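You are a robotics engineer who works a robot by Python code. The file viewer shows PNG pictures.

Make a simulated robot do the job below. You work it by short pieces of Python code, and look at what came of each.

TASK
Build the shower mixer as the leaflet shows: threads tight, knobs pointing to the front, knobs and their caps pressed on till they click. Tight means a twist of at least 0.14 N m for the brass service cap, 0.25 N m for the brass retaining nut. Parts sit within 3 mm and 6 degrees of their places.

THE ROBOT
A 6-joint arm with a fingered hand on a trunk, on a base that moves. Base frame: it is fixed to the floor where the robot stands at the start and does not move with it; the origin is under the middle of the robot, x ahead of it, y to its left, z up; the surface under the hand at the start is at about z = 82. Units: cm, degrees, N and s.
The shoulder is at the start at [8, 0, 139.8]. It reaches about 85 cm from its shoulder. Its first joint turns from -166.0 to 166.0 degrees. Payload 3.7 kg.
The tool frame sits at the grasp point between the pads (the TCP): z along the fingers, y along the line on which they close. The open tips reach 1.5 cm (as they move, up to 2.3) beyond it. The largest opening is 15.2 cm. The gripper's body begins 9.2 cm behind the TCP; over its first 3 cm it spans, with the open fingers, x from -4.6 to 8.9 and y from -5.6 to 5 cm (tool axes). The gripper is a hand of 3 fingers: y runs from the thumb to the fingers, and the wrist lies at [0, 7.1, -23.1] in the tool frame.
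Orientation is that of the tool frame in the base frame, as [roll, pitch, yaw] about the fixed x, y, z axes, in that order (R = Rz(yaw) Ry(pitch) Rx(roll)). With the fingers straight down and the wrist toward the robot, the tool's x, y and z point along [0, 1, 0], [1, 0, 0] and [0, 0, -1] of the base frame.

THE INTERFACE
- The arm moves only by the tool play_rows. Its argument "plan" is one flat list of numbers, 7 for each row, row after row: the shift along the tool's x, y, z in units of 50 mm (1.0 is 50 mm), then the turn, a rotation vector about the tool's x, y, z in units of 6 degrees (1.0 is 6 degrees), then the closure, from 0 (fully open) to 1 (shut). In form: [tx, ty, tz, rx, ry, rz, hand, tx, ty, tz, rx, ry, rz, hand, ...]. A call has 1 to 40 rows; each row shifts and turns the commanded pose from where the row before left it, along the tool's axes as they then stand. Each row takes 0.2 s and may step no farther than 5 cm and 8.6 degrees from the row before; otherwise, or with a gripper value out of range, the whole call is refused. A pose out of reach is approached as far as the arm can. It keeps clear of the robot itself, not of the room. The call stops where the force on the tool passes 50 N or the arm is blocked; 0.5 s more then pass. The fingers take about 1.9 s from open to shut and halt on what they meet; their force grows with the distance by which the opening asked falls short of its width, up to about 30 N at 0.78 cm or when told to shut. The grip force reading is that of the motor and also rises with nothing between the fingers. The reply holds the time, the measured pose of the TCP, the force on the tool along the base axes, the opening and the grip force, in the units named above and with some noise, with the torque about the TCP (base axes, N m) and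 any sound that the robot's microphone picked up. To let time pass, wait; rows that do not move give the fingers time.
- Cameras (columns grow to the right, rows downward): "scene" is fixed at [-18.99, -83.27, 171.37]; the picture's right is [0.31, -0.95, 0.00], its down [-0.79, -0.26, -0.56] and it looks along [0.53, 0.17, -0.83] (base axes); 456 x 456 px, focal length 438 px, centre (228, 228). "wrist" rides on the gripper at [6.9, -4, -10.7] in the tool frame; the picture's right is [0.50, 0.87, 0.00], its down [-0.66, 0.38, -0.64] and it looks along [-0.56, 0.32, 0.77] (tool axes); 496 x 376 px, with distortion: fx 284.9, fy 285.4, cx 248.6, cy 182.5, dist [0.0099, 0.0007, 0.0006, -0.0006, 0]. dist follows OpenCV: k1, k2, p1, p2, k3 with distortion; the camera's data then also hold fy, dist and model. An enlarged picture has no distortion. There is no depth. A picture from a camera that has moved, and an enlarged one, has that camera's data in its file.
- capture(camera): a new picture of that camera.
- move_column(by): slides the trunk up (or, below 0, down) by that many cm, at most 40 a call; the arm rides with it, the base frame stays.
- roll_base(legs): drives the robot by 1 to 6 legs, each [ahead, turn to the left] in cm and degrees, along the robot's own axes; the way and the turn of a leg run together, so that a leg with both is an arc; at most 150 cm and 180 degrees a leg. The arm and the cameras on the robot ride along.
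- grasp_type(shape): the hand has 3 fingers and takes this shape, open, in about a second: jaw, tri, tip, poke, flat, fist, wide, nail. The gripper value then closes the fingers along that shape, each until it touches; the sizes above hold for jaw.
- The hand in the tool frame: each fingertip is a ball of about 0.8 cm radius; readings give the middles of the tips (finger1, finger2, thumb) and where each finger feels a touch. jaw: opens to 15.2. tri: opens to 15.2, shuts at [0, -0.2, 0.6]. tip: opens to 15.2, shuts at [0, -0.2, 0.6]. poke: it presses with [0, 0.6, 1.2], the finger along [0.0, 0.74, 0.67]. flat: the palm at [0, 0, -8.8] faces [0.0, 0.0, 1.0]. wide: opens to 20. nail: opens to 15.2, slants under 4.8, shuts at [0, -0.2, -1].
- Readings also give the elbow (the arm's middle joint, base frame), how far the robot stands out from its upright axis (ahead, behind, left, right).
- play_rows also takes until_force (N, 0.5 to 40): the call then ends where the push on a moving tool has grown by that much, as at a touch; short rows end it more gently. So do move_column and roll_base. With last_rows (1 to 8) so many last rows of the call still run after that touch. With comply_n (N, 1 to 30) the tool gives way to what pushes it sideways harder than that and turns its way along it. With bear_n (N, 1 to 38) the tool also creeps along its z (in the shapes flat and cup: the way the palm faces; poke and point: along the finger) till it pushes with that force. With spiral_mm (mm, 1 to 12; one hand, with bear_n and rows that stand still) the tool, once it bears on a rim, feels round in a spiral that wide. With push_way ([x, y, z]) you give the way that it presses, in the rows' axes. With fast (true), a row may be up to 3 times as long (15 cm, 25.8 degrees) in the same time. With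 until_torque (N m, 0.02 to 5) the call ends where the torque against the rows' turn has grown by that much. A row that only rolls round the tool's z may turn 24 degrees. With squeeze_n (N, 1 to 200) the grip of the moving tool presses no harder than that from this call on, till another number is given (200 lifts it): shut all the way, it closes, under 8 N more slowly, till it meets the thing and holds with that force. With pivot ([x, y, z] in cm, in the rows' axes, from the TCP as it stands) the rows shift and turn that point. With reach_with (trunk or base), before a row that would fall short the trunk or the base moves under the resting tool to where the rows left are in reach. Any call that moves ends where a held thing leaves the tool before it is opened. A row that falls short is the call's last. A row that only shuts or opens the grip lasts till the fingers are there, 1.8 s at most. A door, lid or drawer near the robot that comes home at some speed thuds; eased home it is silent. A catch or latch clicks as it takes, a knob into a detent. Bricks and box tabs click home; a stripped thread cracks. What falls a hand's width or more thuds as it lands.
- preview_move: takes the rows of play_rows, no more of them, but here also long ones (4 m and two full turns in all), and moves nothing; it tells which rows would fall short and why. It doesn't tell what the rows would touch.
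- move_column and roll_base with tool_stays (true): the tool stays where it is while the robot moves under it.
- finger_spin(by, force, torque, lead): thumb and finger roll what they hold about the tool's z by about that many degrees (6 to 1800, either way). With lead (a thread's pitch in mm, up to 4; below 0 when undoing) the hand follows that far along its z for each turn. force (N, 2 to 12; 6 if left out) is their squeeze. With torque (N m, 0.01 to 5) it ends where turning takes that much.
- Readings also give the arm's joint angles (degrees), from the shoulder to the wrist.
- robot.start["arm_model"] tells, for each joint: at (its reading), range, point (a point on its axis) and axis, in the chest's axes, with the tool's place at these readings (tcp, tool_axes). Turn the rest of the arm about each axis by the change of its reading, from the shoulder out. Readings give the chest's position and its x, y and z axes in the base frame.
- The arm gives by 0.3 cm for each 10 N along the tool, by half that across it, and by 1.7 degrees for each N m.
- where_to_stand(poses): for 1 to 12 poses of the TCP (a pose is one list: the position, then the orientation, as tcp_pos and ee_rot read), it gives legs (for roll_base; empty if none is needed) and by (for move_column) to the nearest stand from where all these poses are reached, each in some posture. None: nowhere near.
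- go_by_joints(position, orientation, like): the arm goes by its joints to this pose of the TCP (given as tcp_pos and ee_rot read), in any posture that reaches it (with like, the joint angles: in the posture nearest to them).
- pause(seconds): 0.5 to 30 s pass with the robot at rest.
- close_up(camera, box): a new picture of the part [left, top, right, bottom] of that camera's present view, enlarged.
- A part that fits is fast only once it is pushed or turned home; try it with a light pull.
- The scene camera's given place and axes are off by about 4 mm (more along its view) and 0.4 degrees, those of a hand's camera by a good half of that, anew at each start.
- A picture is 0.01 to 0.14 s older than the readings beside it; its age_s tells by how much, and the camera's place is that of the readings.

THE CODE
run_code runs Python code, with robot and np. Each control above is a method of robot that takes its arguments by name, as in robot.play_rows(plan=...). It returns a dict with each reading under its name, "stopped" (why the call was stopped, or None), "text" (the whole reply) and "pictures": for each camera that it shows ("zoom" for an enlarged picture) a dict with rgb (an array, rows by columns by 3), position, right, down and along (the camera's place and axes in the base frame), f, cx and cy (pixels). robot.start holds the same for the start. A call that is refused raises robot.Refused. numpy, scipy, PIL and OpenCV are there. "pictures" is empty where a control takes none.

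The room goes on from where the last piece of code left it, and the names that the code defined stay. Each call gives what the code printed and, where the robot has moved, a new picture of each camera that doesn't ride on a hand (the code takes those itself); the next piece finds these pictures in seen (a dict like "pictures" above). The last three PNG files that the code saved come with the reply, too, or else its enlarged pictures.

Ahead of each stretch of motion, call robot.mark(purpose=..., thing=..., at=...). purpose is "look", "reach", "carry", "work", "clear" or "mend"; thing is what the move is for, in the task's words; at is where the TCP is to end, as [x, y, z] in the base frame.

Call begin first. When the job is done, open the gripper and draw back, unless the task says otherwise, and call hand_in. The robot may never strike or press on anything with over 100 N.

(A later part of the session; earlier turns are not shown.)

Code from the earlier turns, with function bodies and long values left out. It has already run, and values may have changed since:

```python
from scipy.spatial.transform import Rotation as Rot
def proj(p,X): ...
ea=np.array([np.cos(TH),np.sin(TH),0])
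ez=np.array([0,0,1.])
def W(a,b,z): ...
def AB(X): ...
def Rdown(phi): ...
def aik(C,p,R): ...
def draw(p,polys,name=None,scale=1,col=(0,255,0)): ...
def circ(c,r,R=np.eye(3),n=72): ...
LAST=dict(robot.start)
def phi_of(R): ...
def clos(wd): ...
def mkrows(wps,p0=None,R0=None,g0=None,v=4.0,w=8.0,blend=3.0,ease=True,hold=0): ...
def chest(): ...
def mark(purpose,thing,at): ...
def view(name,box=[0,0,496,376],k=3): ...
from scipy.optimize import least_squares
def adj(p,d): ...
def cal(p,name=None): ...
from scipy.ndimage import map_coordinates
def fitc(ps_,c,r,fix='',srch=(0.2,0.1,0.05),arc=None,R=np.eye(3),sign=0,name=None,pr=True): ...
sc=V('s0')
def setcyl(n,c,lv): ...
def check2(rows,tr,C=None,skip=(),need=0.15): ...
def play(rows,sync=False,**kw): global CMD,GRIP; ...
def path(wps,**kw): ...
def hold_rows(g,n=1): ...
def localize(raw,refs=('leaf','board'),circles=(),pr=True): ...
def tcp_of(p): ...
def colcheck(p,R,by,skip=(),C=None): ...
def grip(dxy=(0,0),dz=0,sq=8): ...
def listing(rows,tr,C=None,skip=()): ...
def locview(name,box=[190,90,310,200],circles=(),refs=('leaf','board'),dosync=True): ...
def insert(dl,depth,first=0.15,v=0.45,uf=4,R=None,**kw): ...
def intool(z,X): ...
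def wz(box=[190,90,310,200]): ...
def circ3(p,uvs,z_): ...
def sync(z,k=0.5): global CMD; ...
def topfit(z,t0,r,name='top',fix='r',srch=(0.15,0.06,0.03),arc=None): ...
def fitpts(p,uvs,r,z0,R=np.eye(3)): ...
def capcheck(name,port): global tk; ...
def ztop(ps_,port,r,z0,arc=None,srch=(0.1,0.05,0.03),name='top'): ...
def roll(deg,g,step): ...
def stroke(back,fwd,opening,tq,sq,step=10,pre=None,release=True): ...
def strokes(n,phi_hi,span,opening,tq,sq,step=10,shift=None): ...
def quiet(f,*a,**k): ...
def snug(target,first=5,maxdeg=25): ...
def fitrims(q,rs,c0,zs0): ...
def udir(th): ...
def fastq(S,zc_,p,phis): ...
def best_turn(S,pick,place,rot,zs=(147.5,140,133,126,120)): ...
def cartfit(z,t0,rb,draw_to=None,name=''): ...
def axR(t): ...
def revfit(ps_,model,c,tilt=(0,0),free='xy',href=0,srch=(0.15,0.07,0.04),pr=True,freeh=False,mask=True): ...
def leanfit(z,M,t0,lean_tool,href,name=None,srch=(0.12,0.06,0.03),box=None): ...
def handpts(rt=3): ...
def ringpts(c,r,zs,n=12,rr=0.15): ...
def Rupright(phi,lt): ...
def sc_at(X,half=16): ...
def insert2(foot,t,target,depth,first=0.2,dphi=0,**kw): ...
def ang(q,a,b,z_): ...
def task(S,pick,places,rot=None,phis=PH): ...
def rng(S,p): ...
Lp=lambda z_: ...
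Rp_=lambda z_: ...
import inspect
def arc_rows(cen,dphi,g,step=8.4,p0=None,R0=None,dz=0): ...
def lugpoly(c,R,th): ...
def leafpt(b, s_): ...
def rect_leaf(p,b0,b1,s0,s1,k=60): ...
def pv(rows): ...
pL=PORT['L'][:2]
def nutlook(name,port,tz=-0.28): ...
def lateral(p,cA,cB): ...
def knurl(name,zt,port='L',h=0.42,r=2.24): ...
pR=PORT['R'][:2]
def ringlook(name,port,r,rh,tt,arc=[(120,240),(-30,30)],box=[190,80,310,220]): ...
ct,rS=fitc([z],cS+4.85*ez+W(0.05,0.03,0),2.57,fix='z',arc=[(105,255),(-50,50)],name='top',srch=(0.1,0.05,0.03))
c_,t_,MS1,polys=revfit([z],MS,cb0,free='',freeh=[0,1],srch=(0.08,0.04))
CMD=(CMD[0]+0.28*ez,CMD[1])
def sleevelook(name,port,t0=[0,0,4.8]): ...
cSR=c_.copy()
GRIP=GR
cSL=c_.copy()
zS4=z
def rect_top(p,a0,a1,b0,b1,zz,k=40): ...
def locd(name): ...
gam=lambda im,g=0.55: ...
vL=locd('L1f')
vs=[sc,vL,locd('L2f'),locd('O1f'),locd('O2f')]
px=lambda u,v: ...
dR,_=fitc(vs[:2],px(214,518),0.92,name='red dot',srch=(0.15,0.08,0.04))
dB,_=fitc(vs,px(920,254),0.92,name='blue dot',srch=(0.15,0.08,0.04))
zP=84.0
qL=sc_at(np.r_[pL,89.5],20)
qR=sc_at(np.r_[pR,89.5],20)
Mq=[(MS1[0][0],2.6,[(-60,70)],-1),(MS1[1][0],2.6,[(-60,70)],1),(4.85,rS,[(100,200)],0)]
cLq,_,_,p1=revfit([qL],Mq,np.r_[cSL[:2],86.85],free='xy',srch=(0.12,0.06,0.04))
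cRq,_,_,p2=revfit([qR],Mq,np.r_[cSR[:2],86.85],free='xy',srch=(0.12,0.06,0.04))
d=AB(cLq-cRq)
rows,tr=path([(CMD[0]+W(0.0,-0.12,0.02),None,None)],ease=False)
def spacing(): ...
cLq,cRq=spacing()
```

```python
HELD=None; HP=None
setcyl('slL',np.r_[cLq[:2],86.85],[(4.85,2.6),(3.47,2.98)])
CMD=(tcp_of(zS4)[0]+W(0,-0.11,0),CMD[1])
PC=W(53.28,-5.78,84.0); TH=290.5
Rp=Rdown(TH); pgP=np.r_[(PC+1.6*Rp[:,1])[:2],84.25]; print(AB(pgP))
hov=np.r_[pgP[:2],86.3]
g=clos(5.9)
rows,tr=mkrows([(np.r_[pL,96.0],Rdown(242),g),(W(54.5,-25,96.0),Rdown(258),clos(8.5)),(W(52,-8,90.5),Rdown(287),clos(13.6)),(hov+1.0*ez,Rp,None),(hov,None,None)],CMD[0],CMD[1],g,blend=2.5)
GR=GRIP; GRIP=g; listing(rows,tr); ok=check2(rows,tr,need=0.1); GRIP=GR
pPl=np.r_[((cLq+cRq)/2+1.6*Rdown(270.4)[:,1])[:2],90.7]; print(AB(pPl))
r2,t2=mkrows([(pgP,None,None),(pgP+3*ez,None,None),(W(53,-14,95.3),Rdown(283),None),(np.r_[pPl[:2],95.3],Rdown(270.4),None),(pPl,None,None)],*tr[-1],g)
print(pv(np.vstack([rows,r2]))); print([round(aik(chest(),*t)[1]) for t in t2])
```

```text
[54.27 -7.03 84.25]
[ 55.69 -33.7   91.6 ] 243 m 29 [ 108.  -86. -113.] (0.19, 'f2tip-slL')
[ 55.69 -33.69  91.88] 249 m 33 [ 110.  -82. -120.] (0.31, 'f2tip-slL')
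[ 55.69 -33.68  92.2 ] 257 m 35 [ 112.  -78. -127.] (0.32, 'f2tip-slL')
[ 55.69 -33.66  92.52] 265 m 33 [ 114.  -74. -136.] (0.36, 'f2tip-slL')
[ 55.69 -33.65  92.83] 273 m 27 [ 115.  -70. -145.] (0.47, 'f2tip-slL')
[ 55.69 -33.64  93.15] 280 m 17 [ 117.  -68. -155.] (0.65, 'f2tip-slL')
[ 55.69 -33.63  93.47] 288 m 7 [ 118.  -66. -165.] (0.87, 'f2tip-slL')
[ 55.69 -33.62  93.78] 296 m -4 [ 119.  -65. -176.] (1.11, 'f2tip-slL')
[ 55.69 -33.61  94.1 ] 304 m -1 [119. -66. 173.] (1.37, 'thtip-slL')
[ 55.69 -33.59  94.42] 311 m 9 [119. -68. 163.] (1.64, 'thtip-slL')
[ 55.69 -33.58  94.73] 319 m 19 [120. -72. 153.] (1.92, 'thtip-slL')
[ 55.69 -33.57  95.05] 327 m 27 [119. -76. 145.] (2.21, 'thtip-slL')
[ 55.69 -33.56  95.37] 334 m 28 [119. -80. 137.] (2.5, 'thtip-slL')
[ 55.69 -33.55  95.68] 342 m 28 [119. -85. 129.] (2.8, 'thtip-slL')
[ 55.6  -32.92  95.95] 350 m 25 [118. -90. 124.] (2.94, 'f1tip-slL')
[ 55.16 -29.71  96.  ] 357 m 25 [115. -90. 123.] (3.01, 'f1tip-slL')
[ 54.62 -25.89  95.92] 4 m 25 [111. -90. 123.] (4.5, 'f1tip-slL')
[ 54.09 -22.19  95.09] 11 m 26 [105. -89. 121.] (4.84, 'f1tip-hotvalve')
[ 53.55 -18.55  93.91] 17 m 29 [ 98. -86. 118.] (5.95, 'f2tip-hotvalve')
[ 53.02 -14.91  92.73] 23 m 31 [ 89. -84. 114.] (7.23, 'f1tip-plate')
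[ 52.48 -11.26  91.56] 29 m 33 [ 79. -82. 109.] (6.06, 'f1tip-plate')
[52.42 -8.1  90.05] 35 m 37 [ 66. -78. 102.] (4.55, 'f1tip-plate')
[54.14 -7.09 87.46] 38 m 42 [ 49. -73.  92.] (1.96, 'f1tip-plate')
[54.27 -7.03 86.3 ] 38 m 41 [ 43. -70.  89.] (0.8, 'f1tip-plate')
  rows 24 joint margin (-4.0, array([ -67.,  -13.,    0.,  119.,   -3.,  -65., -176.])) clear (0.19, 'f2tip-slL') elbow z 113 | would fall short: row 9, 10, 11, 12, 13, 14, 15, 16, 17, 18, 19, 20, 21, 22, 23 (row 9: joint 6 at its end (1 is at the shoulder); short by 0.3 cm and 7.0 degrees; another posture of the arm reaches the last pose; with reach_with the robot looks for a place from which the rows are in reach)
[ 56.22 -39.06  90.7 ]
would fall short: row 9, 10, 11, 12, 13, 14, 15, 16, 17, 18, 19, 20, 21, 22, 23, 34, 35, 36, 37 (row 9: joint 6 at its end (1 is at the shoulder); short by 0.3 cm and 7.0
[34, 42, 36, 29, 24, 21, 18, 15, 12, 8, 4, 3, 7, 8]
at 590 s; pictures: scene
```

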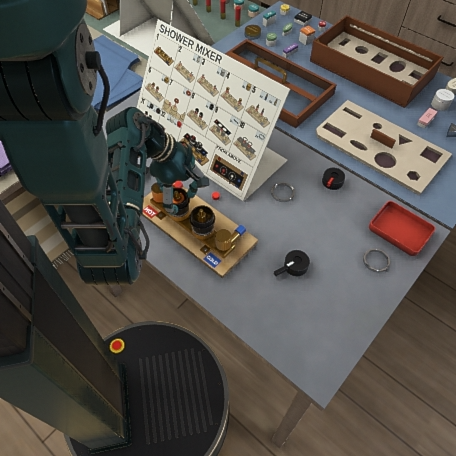

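```python
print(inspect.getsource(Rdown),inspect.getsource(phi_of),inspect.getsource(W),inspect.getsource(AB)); print(ea,np.arctan2(ea[1],ea[0]),np.degrees(np.arctan2(ea[1],ea[0])))
```

```text
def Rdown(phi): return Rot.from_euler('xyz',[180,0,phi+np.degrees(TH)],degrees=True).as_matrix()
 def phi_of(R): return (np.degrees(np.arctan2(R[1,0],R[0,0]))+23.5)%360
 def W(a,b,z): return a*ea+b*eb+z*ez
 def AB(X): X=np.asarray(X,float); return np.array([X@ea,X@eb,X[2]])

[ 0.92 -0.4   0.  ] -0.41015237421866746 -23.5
at 590 s; pictures: none, as the robot has not moved
```

```python
TH=float(np.arctan2(ea[1],ea[0])); print(phi_of(Rdown(290.5)))
Rp=Rdown(290.5); pgP=np.r_[(PC+1.6*Rp[:,1])[:2],84.25]; print(AB(pgP))
hov=np.r_[pgP[:2],86.3]
g=clos(5.9)
rows,tr=mkrows([(np.r_[pL,96.0],Rdown(242),g),(W(54.5,-25,96.0),Rdown(258),clos(8.5)),(W(52,-8,90.5),Rdown(287),clos(13.6)),(hov+1.0*ez,Rp,None),(hov,None,None)],CMD[0],CMD[1],g,blend=2.5)
GR=GRIP; GRIP=g; listing(rows,tr); ok=check2(rows,tr,need=0.1); GRIP=GR
pPl=np.r_[((cLq+cRq)/2+1.6*Rdown(270.4)[:,1])[:2],90.7]; print(AB(pPl))
r2,t2=mkrows([(pgP,None,None),(pgP+3*ez,None,None),(W(53,-14,95.3),Rdown(283),None),(np.r_[pPl[:2],95.3],Rdown(270.4),None),(pPl,None,None)],*tr[-1],g)
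print(pv(np.vstack([rows,r2]))); print([round(aik(chest(),*t)[1]) for t in t2])
```

```text
290.5
[51.78 -6.34 84.25]
[ 55.69 -33.66  92.69] 241 m 26 [ 110.  -89. -113.] (0.4, 'f2tip-slL')
[ 55.62 -33.02  95.53] 242 m 21 [ 115.  -94. -117.] (2.57, 'thtip-slL')
[ 55.16 -29.7   96.  ] 249 m 22 [ 114.  -93. -119.] (3.19, 'f1tip-slL')
[ 54.63 -25.94  95.93] 256 m 23 [ 111.  -92. -120.] (4.18, 'f1tip-slL')
[ 54.1  -22.3   95.13] 263 m 26 [ 106.  -89. -121.] (5.02, 'f1tip-hotvalve')
[ 53.58 -18.72  93.97] 269 m 30 [  99.  -85. -121.] (4.91, 'f1tip-hotvalve')
[ 53.05 -15.13  92.81] 275 m 35 [  92.  -80. -121.] (5.95, 'f1tip-hotvalve')
[ 52.52 -11.54  91.65] 281 m 41 [  84.  -74. -122.] (6.15, 'f1tip-plate')
[52.03 -8.16 90.24] 287 m 47 [  74.  -68. -123.] (4.74, 'f1tip-plate')
[51.8  -6.44 87.46] 290 m 52 [  63.  -60. -120.] (1.96, 'f1tip-plate')
[51.78 -6.34 86.3 ] 290 m 54 [  59.  -57. -118.] (0.8, 'f1tip-plate')
  rows 11 joint margin (21.4, array([ -80.,   -6.,    0.,  115.,  -38.,  -94., -117.])) clear (0.4, 'f2tip-slL') elbow z 113 | every row is in reach
[ 54.11 -37.56  90.7 ]
every row is in reach
[52, 53, 48, 41, 36, 34, 34, 33, 28, 25, 23, 25, 26]
at 590 s; pictures: scene
```

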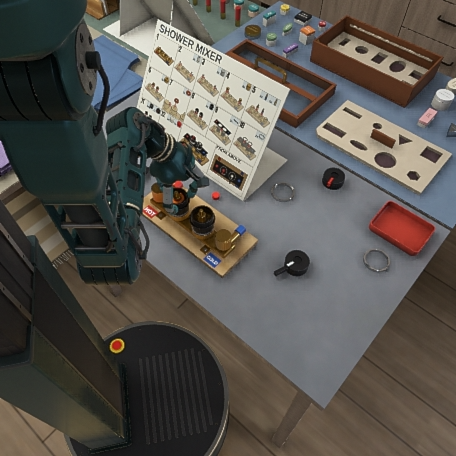

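```python
mark('clear','black sleeve',np.r_[pL,96.0])
r=play(hold_rows(g))
mark('reach','black plate',pgP)
r=play(rows)
f=cal(view('p1',k=3))
def platepolys(c,ang,R=None):
    u=W(np.cos(np.radians(ang)),np.sin(np.radians(ang)),0); v=np.cross(u,ez)
    if R is not None: u=R@u; v=R@v
    RR=np.c_[u,-v,np.cross(u,-v)]
    out=[np.array([c+u*x+v*y for x,y in ((13,4.15),(-13,4.15),(-13,-4.15),(13,-4.15),(13,4.15))])]
    return out+[circ(c+u*x,r_,RR) for x,r_ in ((10.5,0.9),(4,2.64),(-4,2.64),(-10.5,0.9))]
def dens(P,n=20): return np.vstack([np.linspace(P[i],P[i+1],n) for i in range(len(P)-1)])
pp_=platepolys(PC,110.5); pp_[0]=dens(pp_[0])
g_=dict(f); g_['rgb']=gam(f['rgb'],0.7); draw(g_,pp_,'a.png',0.85)
q=sc_at(PC,58); g_=dict(q); g_['rgb']=gam(q['rgb'],0.7); draw(g_,pp_,'b.png',2)
cLq,cRq=spacing.__wrapped__() if hasattr(spacing,'__wrapped__') else (cLq,cRq)
draw(sc_at(np.r_[pL*0.5+pR*0.5,89.5],34),[],'c.png',1.3)
```

```text
t 591.3 tcp(ab) [ 55.87 -33.67  91.45] phi 240.1 tilt [-0.05 -0.09] F(ab) [-0.3  0.2 -1. ] Tq [0.04, 0.01, -0.04] w 5.91 gf 0.0 stop: None
    mean force: [0.11, 0.16, 0.26] | fingertips: [[3.31, 1.85, 0.59], [-3.1, 1.76, 0.59], [-0.05, -3.74, 0.6]] | joint angles: [-79.1, -6.4, 0.0, 107.3, -37.6, -87.1, -111.2] | joints allow a turn about the tool's z of: [40.0, -50.0]
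    meas-cmd [ 0.18  0.04 -0.05] [-0.14  0.02  0.  ]
t 594.0 tcp(ab) [52.04 -6.11 86.16] phi 290.5 tilt [-0.21 -0.29] F(ab) [-0.14  0.81 -0.7 ] Tq [-0.01, 0.0, -0.03] w 13.47 gf 0.0 stop: None
    fingertips: [[6.58, 3.87, 0.63], [-6.6, 3.79, 0.67], [-0.02, -7.58, 0.62]] | joint angles: [-106.0, 23.1, 0.0, 57.1, -35.0, -56.7, -118.6] | joints allow a turn about the tool's z of: [50.0, -30.0]
    meas-cmd [ 0.26  0.24 -0.14] [-0.18  0.31 -0.  ]
at 594 s; pictures: scene, a.png, b.png, c.png
```

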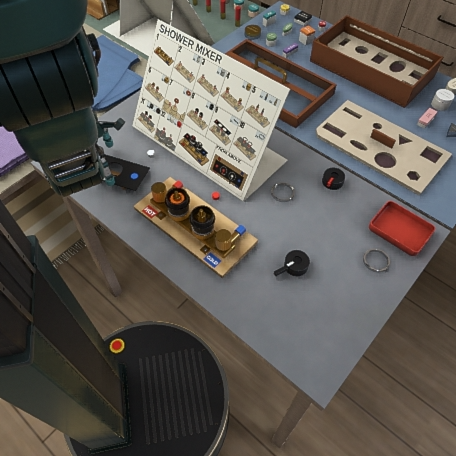

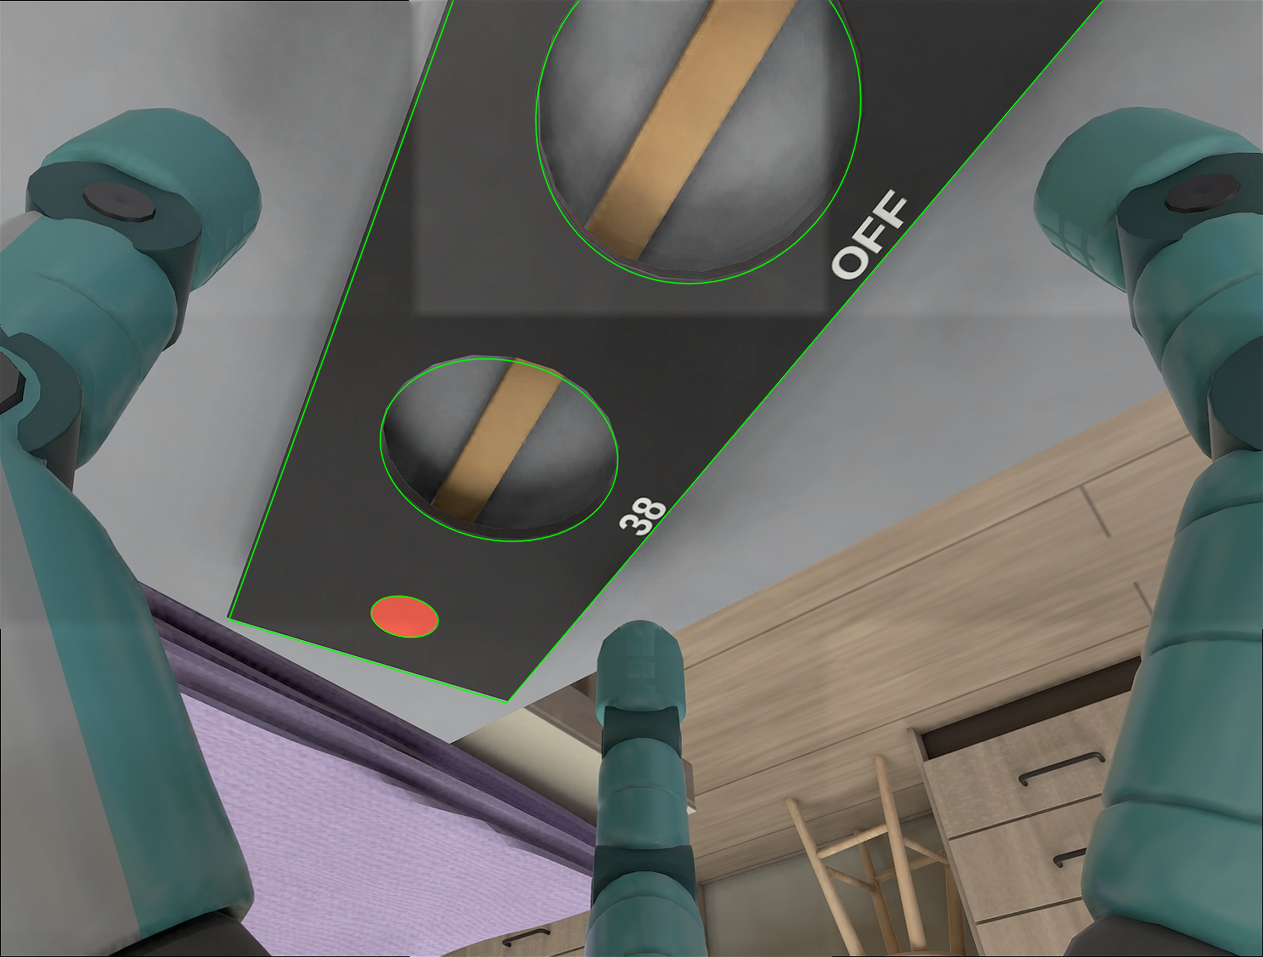

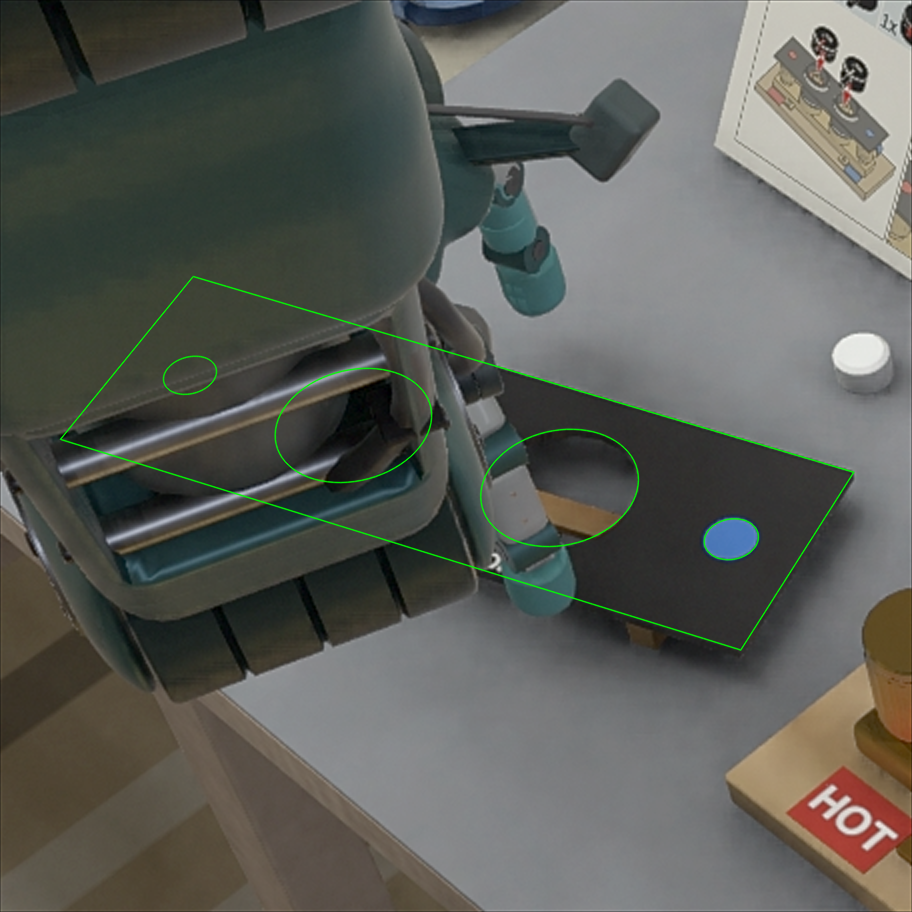

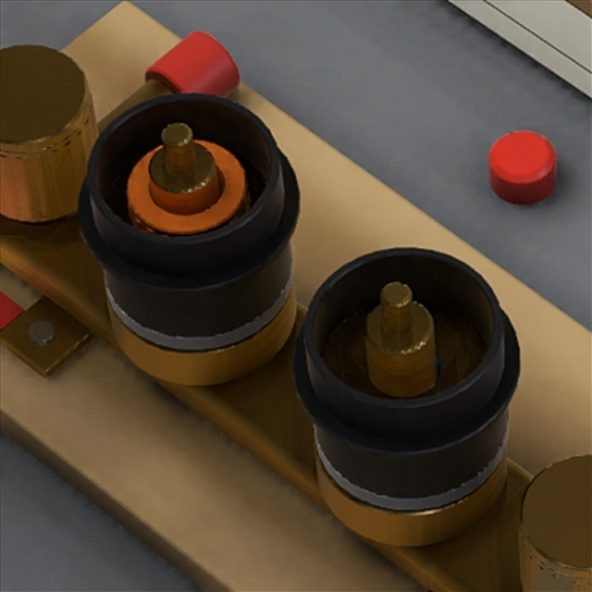

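```python
from scipy.ndimage import gaussian_filter1d
def curve_edges(p,X,T,srch,sm=0.015):
    d=(X-p['position'])@p['along']; k=p['f']/d
    uv=proj(p,X); tg_=proj(p,X+0.01*T)-proj(p,X-0.01*T); tg_/=np.linalg.norm(tg_,axis=1)[:,None]; nr=np.c_[tg_[:,1],-tg_[:,0]]
    s_=np.linspace(-srch,srch,61)[None,:]*k[:,None]; prof=np.zeros((len(X),61,3))
    for o in (-0.04,0,0.04):
        U=uv[:,None]+nr[:,None]*s_[...,None]+(tg_*o*k[:,None])[:,None]
        for ch in range(3): prof[...,ch]+=map_coordinates(p['rgb'][...,ch],[U[...,1],U[...,0]],order=1,output=float)
    prof=np.sqrt(prof/3+4); g=np.linalg.norm(gaussian_filter1d(prof,max(sm,0.8/k.mean())/(2*srch/60),axis=1,order=1),axis=2)
    j=g.argmax(1); H,Wd=p['rgb'].shape[:2]; st=g[np.arange(len(X)),j]
    ok=(j>1)&(j<59)&(uv[:,0]>12)&(uv[:,1]>12)&(uv[:,0]<Wd-12)&(uv[:,1]<H-12)&(d>1)
    if ok.sum(): ok&=st>0.3*np.percentile(st[ok],70)
    return ok,uv+nr*s_[np.arange(len(X)),j][:,None],nr,k
def arcm(x,r,a0,a1,zz=0,n=50):
    t=np.radians(np.linspace(a0,a1,n)); return np.c_[x+r*np.cos(t),r*np.sin(t),zz+0*t],np.c_[-np.sin(t),np.cos(t),0*t]
def linm(A,B,n=50):
    A,B=np.array(A,float),np.array(B,float); return np.linspace(A,B,n),np.tile((B-A)/np.linalg.norm(B-A),(n,1))
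def Rplate(ang): return Rot.from_euler('z',ang+np.degrees(TH),degrees=True).as_matrix()   # x toward the red dot, y toward the front
def posefit(VM,c,R,srch=(0.2,0.1,0.05),free=range(6),pr=True):
    c=np.array(c,float); free=list(free)
    for s_ in srch:
        E=[]
        for p,M in VM:
            for X,T in M:
                ok,uv,nr,k=curve_edges(p,c+X@R.T,T@R.T,s_); E.append((p,X[ok],uv[ok],nr[ok],k[ok]))
        def res(y,split=False):
            x=np.zeros(6); x[free]=y; Rn=Rot.from_rotvec(x[3:]*0.1).as_matrix()@R
            out=[((proj(p,c+x[:3]+X@Rn.T)-uv)*nr).sum(1)/k if len(X) else np.zeros(0) for p,X,uv,nr,k in E]
            return out if split else np.concatenate(out)
        sol=least_squares(res,np.zeros(len(free)),loss='cauchy',f_scale=s_/5); rs=res(sol.x,True); x=np.zeros(6); x[free]=sol.x
        c=c+x[:3]; R=Rot.from_rotvec(x[3:]*0.1).as_matrix()@R
    if pr:
        with np.printoptions(precision=3): print('c',AB(c),'ang %.2f'%phi_of(R),'normal lean',np.degrees(AB(R[:,2])[:2]),[(len(o),round(float(np.median(o)),3)) for o in rs if len(o)])
    return c,R
def ppolys(c,R):
    return [c+dens(np.array([[13,4.15,0],[-13,4.15,0],[-13,-4.15,0],[13,-4.15,0],[13,4.15,0]],float))@R.T]+[circ(c+R[:,0]*x,r_,R) for x,r_ in ((10.5,0.9),(4,2.64),(-4,2.64),(-10.5,0.9))]
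MPw=[arcm(10.5,0.9,0,360),arcm(4,2.64,130,250),arcm(-4,2.64,200,290),arcm(-4,2.64,-30,60,-0.3),arcm(4,2.64,-30,70,-0.3),linm([-5,4.15,0],[12.5,4.15,0]),linm([13,-3.8,0],[13,3.8,0],25),linm([-6,-4.15,-0.3],[12.5,-4.15,-0.3])]
cP,RP=posefit([(f,MPw)],PC,Rplate(110.5))
p_,R_=tcp_of(f); print('in tool',R_.T@(cP-p_),'rel',np.degrees(Rot.from_matrix(R_.T@RP@np.diag([-1,1,-1])).as_rotvec()))
g_=dict(f); g_['rgb']=gam(f['rgb'],0.7); draw(g_,ppolys(cP,RP),'a.png',0.85)
qL=sc_at(np.r_[pL,89.5],20); qR=sc_at(np.r_[pR,89.5],20)
Mq2=[(MS1[0][0],2.6,[(-70,70)],-1),(MS1[1][0],2.6,[(-70,70)],1),(4.85,rS,[(110,250)],0)]
cLq,_,_,p1=revfit([qL],Mq2,np.r_[pL,86.85],free='xy',srch=(0.12,0.06,0.04))
cRq,_,_,p2=revfit([qR],Mq2,np.r_[cSR[:2],86.85],free='xy',srch=(0.12,0.06,0.04)); print(AB(cLq-cRq))
```

```text
c [53.417 -5.947 84.207] ang 110.56 normal lean [-0.921 -0.056] [(50, -0.002), (50, 0.0), (12, -0.03), (50, 0.01), (38, -0.036), (50, -0.002), (15, -0.038), (43, 0.01)]
in tool [ 0.12 -1.35  2.1 ] rel [ 0.98 -0.    0.06]
axis [ 55.703 -33.581  86.85 ] lean(ab deg) [0. 0.] h  [(60, 0.015), (62, -0.008), (61, 0.004)]
axis [ 55.751 -41.562  86.85 ] lean(ab deg) [0. 0.] h  [(61, 0.013), (62, -0.002), (62, 0.005)]
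[-0.05  7.98  0.  ]
at 594 s; pictures: a.png
```

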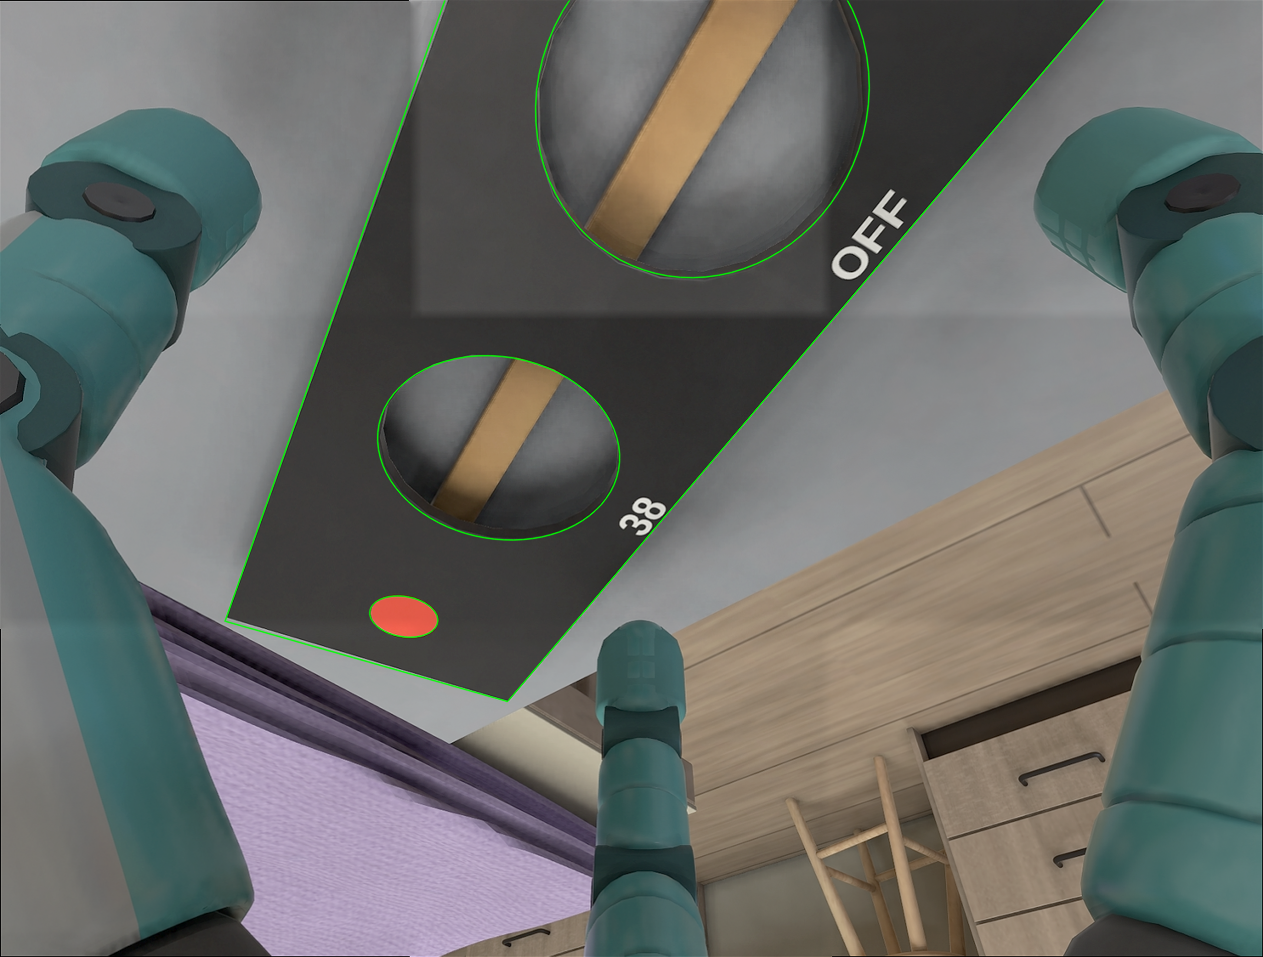

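```python
def mkMP(tk=0.3,hw=4.15,hl=12.95,rh=2.64):
    return [arcm(10.5,0.9,0,360),arcm(4,rh,130,250),arcm(-4,rh,260,300),arcm(-4,rh,-10,90,-tk),arcm(4,rh,-30,70,-tk),linm([-5,hw,0],[12.5,hw,0]),linm([hl,-3.8,0],[hl,3.8,0],25),linm([-6,-hw,0],[12.5,-hw,0])]
for tk,hw in ((0.3,4.15),(0.3,4.2),(0.25,4.2),(0.4,4.2)):
    cP,RP=posefit([(f,mkMP(tk,hw))],PC,Rplate(110.5),free=[0,1,2,5])
    cP,RP=posefit([(f,mkMP(tk,hw))],cP,RP)
    print('in tool',R_.T@(cP-p_))
```

```text
c [53.388 -5.912 84.11 ] ang 110.48 normal lean [0. 0.] [(50, -0.003), (50, -0.011), (43, -0.033), (48, -0.004), (48, -0.032), (50, -0.001), (25, -0.024), (43, 0.005)]
c [53.387 -5.938 84.151] ang 110.48 normal lean [-0.754 -0.214] [(50, -0.004), (50, -0.005), (43, -0.028), (50, -0.001), (48, -0.034), (50, -0.002), (22, -0.029), (43, 0.004)]
in tool [ 0.1  -1.32  2.15]
c [53.332 -5.847 83.972] ang 110.48 normal lean [0. 0.] [(50, -0.002), (50, -0.01), (42, -0.022), (48, -0.013), (49, -0.014), (50, 0.002), (18, 0.033), (43, -0.001)]
c [53.324 -5.859 83.97 ] ang 110.38 normal lean [-0.28  -0.414] [(50, -0.003), (50, -0.011), (44, -0.015), (48, -0.007), (49, -0.015), (50, 0.0), (25, 0.0), (43, -0.004)]
in tool [-0.   -1.29  2.33]
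c [53.34  -5.866 83.967] ang 110.48 normal lean [0. 0.] [(50, -0.001), (50, -0.026), (42, -0.015), (43, -0.009), (47, -0.008), (50, -0.001), (16, 0.048), (43, 0.0)]
c [53.331 -5.871 83.971] ang 110.41 normal lean [-0.31  -0.466] [(50, -0.005), (50, -0.019), (46, -0.017), (48, -0.016), (42, -0.027), (50, 0.0), (25, -0.0), (43, -0.003)]
in tool [ 0.01 -1.29  2.33]
c [53.329 -5.869 84.052] ang 110.45 normal lean [0. 0.] [(50, -0.002), (50, 0.011), (42, -0.01), (48, 0.002), (49, 0.005), (46, 0.038), (25, -0.006), (43, -0.002)]
c [53.301 -5.839 83.984] ang 110.34 normal lean [-0.653 -0.555] [(50, -0.004), (50, 0.02), (46, -0.001), (49, 0.009), (49, 0.011), (50, 0.004), (25, -0.029), (43, 0.005)]
in tool [-0.03 -1.28  2.32]
at 594 s; pictures: none, as the robot has not moved
```

```python
MPw=mkMP(0.33,4.2,12.97)
dl=CMD[1]@np.array([0,0.2,0])
rows,tr=path([(CMD[0]+dl-0.6*ez,None,None),(CMD[0]+dl-2.0*ez,None,None)],v=1.0,blend=0.3)
r=play(rows,until_force=4)
f=cal(view('p2',k=3)); p_,R_=tcp_of(f)
cP,RP=posefit([(f,MPw)],p_+R_@np.array([0,-1.55,0.33]),Rplate(110.5),free=[0,1,2,5],srch=(0.3,0.15,0.07,0.04)); tP=R_.T@(cP-p_); print('in tool',tP,phi_of(RP)+180-phi_of(R_))
g_=dict(f); g_['rgb']=gam(f['rgb'],0.7); draw(g_,ppolys(cP,RP),'a.png',0.8)
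```

```text
t 595.3 tcp(ab) [51.71 -6.3  84.1 ] phi 290.5 tilt [-0.14 -0.48] F(ab) [ 0.02  0.45 -0.2 ] Tq [0.0, -0.01, -0.01] w 13.49 gf 0.1 stop: None
    fingertips: [[6.58, 3.87, 0.63], [-6.6, 3.79, 0.67], [-0.02, -7.58, 0.62]] | joint angles: [-106.3, 24.4, 0.0, 49.9, -37.6, -52.1, -114.0] | joints allow a turn about the tool's z of: [30.0, -30.0]
    meas-cmd [ 0.12  0.11 -0.2 ] [-0.38  0.32 -0.  ]
c [53.192 -5.74  84.011] ang 110.40 normal lean [0. 0.] [(50, -0.002), (50, 0.0), (50, -0.013), (49, -0.005), (47, -0.008), (46, 0.007), (24, 0.005), (44, -0.002)]
in tool [-0.09 -1.57  0.17] -0.14009559525919713
at 595 s; pictures: scene, a.png
```

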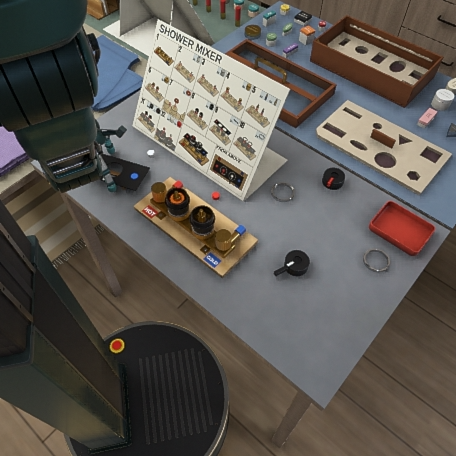

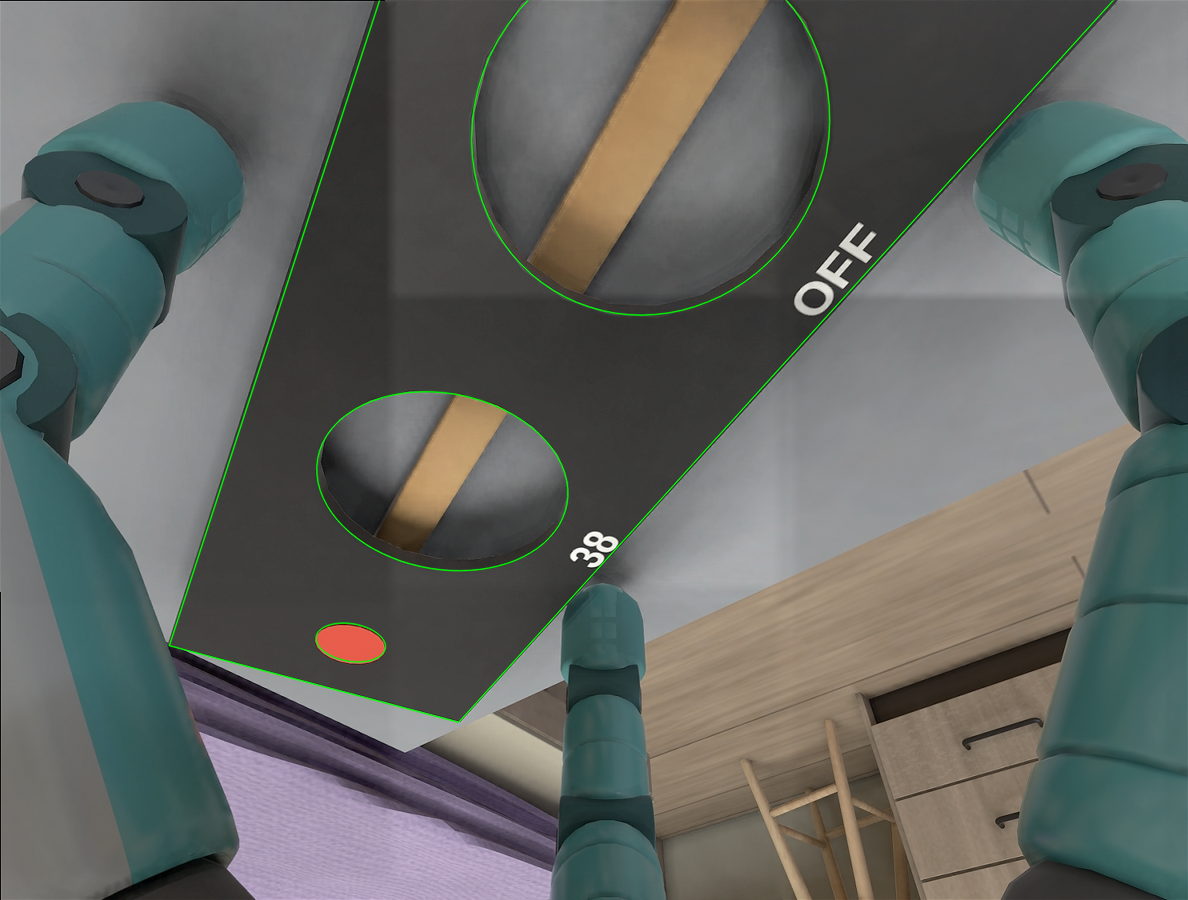

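```python
r=grip(dxy=(0,0),dz=-0.15,sq=10); r=play(hold_rows(1.0,1))
f=cal(view('p3',k=3)); p_,R_=tcp_of(f)
cP,RP=posefit([(f,MPw)],p_+R_@np.array([-0.09,-1.57,0.3]),Rplate(110.5),srch=(0.3,0.15,0.07,0.04)); tP=R_.T@(cP-p_); print('in tool',tP,phi_of(RP)+180-phi_of(R_))
g_=dict(f); g_['rgb']=gam(f['rgb'],0.7); draw(g_,ppolys(cP,RP),'a.png',0.8)
```

```text
t 597.2 tcp(ab) [51.7  -6.3  84.31] phi 290.6 tilt [-0.08 -0.35] F(ab) [-0.39 -0.61 -0.3 ] Tq [-0.02, -0.03, 0.01] w 10.75 gf 9.8 stop: None
    fingertips: [[5.02, 2.92, 0.61], [-5.07, 2.91, 0.68], [-0.06, -6.71, 0.64]] | touch: [[4.98, 2.27, 0.63], [-5.13, 2.3, 0.74], [0.05, -6.13, 0.52]] | joint angles: [-106.4, 24.3, 0.0, 50.4, -37.5, -52.5, -114.2] | joints allow a turn about the tool's z of: [30.0, -30.0]
    meas-cmd [ 0.1   0.11 -0.14] [-0.29  0.22  0.1 ]
    tips (array([-0.02, -0.58,  0.64]), np.float64(6.134728753847633))
t 597.7 tcp(ab) [51.7  -6.31 84.28] phi 290.5 tilt [-0.14 -0.48] F(ab) [-0.2 -0.3 -0.3] Tq [0.0, 0.03, -0.04] w 9.84 gf 9.7 stop: None
    mean force: [-0.22, 0.15, -0.27] | fingertips: [[4.72, 2.71, 0.57], [-4.63, 2.66, 0.61], [-0.02, -6.76, 0.53]] | touch: [[4.69, 2.12, 0.6], [-4.7, 2.12, 0.53], [0.02, -6.28, 0.54]] | joint angles: [-106.4, 24.3, 0.0, 50.3, -37.5, -52.5, -114.1] | joints allow a turn about the tool's z of: [30.0, -30.0]
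    meas-cmd [ 0.11  0.1  -0.17] [-0.38  0.32 -0.  ]
c [53.498 -5.389 83.886] ang 110.66 normal lean [6.576 1.835] [(28, -0.001), (21, 0.002), (36, 0.0), (47, 0.001), (31, 0.001), (38, -0.003), (22, -0.0), (43, 0.004)]
in tool [-0.23 -1.94  0.43] 0.11926214023588955
at 598 s; pictures: scene, a.png
```

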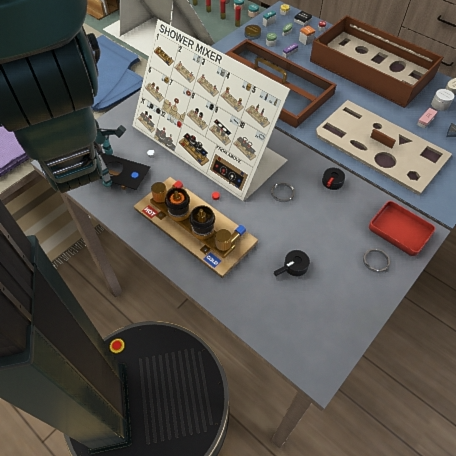

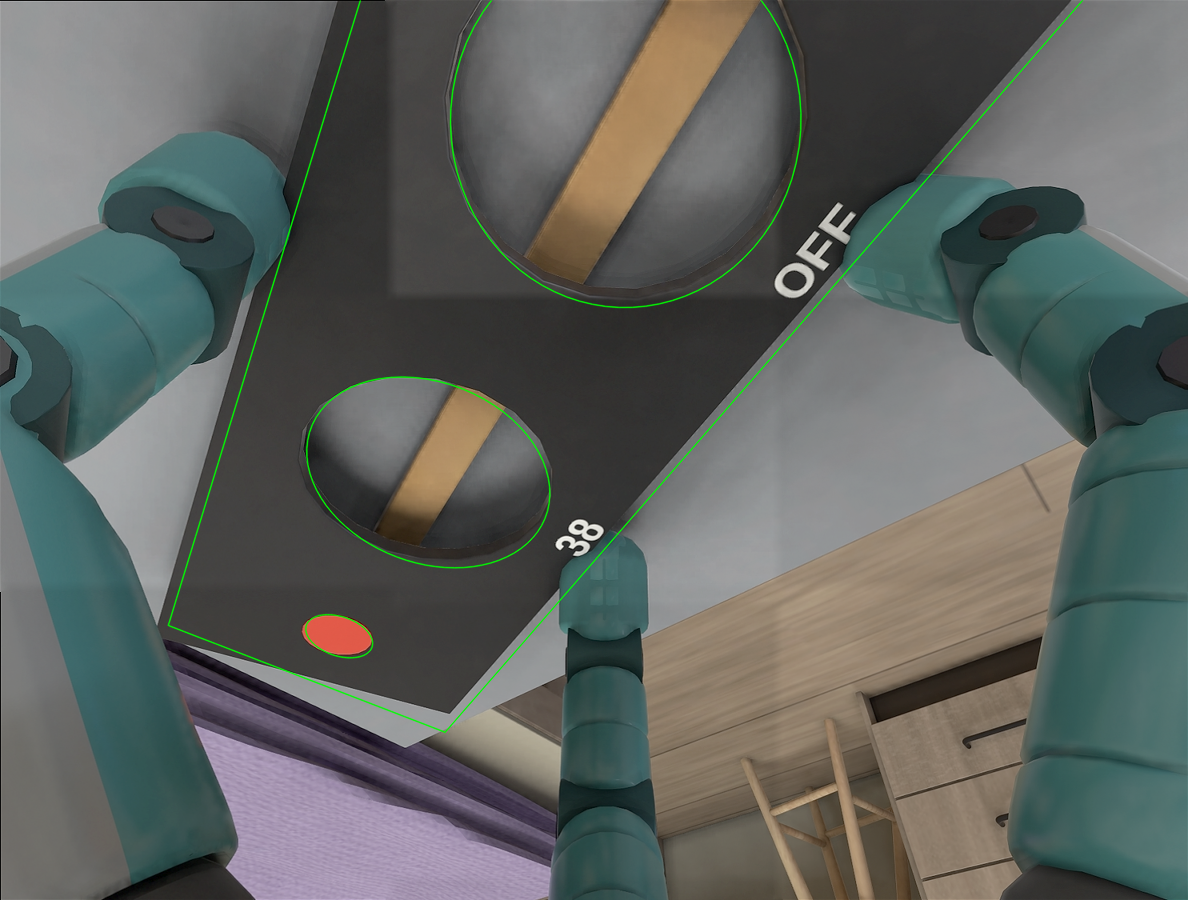

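```python
r=play(hold_rows(1.0,2))
def platelook(name,t0=None,R0=None,free=range(6),fn='a.png',loc=False):
    full=view(name,k=3); f=cal(full)
    if loc: f=adj(f,localize(full,refs=('leaf','board')))
    p_,R_=tcp_of(f)
    if t0 is None:
        tc=np.array(LAST['touch']); t0=[-0.09,(tc[:2,1].mean()+tc[2,1])/2,0.33]
    R0=np.diag([-1,1,-1.]) if R0 is None else R0
    cP,RP=posefit([(f,MPw)],p_+R_@np.array(t0),R_@R0,srch=(0.2,0.1,0.05),free=[0,1,2,5],pr=False)
    cP,RP=posefit([(f,MPw)],cP,RP,srch=(0.1,0.05,0.04),free=free)
    tP=R_.T@(cP-p_); print('in tool',tP,'rel',np.degrees(Rot.from_matrix(R_.T@RP@np.diag([-1,1,-1])).as_rotvec()))
    g_=dict(f); g_['rgb']=gam(f['rgb'],0.7); draw(g_,ppolys(cP,RP),fn,0.8)
    return f,cP,RP,tP,R_.T@RP
f,cP,RP,tP,RtP=platelook('p4')
```

```text
t 598.4 tcp(ab) [51.71 -6.29 84.28] phi 290.5 tilt [-0.18 -0.39] F(ab) [ 0.33  0.25 -0.7 ] Tq [-0.02, 0.02, 0.01] w 9.72 gf 9.6 stop: None
    mean force: [-0.43, 0.01, -0.05] | fingertips: [[4.62, 2.67, 0.58], [-4.61, 2.74, 0.65], [-0.02, -6.99, 0.46]] | touch: [[4.57, 2.13, 0.62], [-4.62, 2.15, 0.63], [0.02, -6.32, 0.48]] | joint angles: [-106.4, 24.4, 0.0, 50.3, -37.4, -52.5, -114.2] | joints allow a turn about the tool's z of: [30.0, -30.0]
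    meas-cmd [ 0.11  0.12 -0.17] [-0.28  0.32 -0.  ]
c [53.664 -5.522 84.009] ang 110.45 normal lean [-0.183 -0.264] [(50, -0.004), (50, -0.004), (47, -0.007), (48, -0.003), (41, -0.018), (40, 0.0), (24, -0.003), (38, -0.0)]
in tool [-0.04 -2.04  0.31] rel [ 0.51 -0.53  0.09]
at 598 s; pictures: scene, a.png
```

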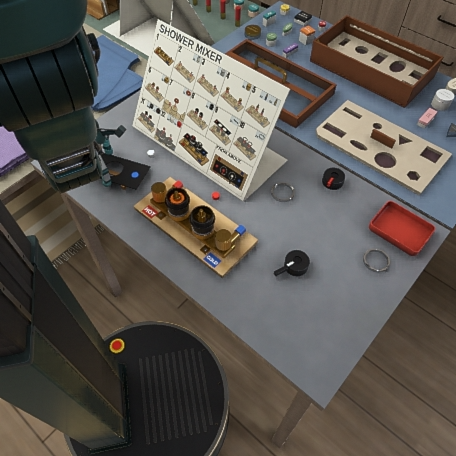

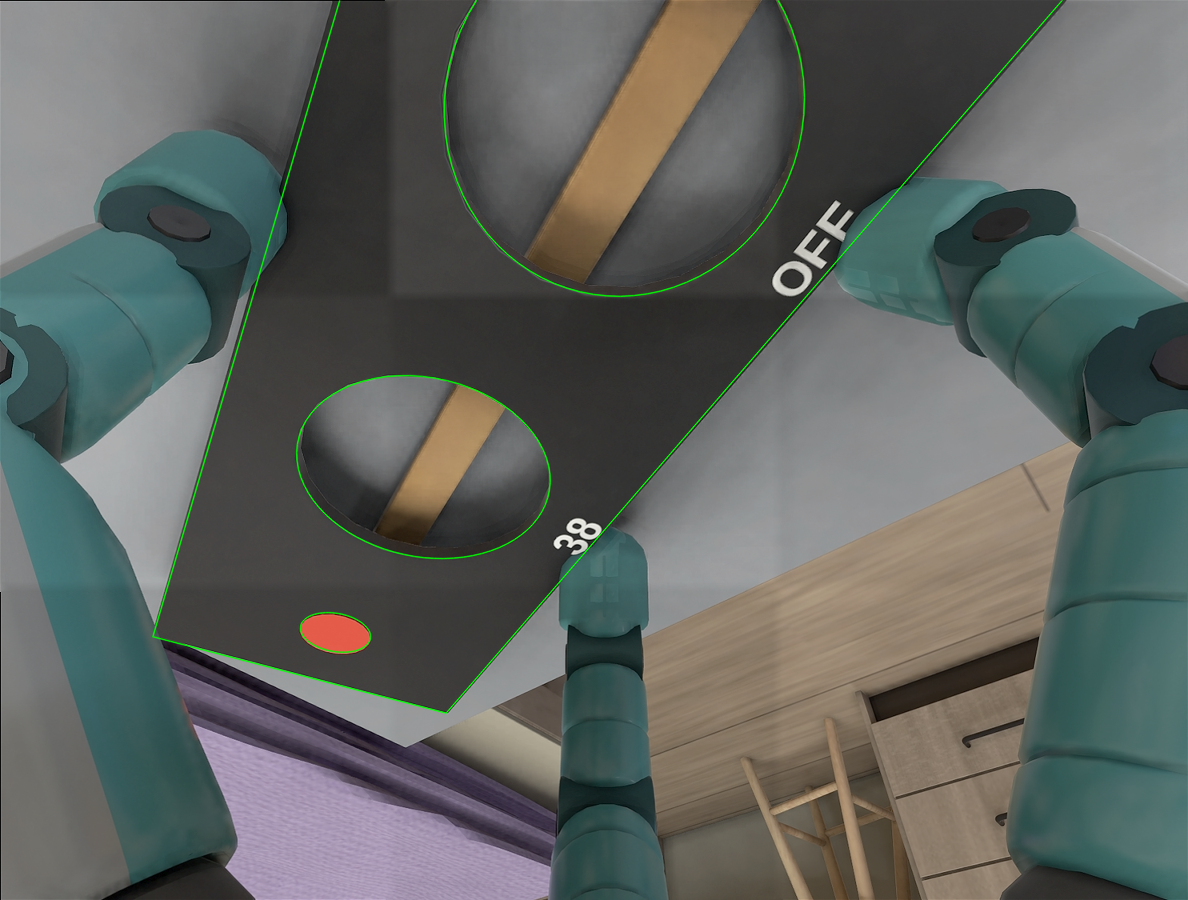

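```python
mark('carry','black plate',np.r_[pPl[:2],90.9])
rows,tr=path([(CMD[0]+2.0*ez,None,None)],v=0.8)
r=play(rows)
f,cP,RP,tP,RtP=platelook('p5',tP,RtP)
```

```text
t 599.7 tcp(ab) [51.72 -6.31 86.3 ] phi 290.5 tilt [-0.18 -0.39] F(ab) [-0.11  0.5  -1.5 ] Tq [0.02, 0.01, -0.01] w 9.72 gf 10.7 stop: None
    fingertips: [[4.62, 2.67, 0.58], [-4.61, 2.74, 0.65], [-0.02, -6.99, 0.46]] | touch: [[4.58, 2.07, 0.58], [-4.61, 2.09, 0.57], [-0.01, -6.35, 0.5]] | joint angles: [-106.3, 22.3, 0.0, 58.5, -34.8, -57.4, -118.7] | joints allow a turn about the tool's z of: [50.0, -30.0]
    meas-cmd [ 0.12  0.1  -0.15] [-0.28  0.32 -0.  ]
c [53.664 -5.657 86.006] ang 110.48 normal lean [-0.308 -0.389] [(50, -0.005), (45, -0.004), (46, 0.001), (50, -0.003), (50, -0.006), (40, 0.001), (22, -0.009), (33, -0.008)]
in tool [-0.03 -2.05  0.31] rel [ 0.66 -0.57  0.04]
at 600 s; pictures: scene, a.png
```

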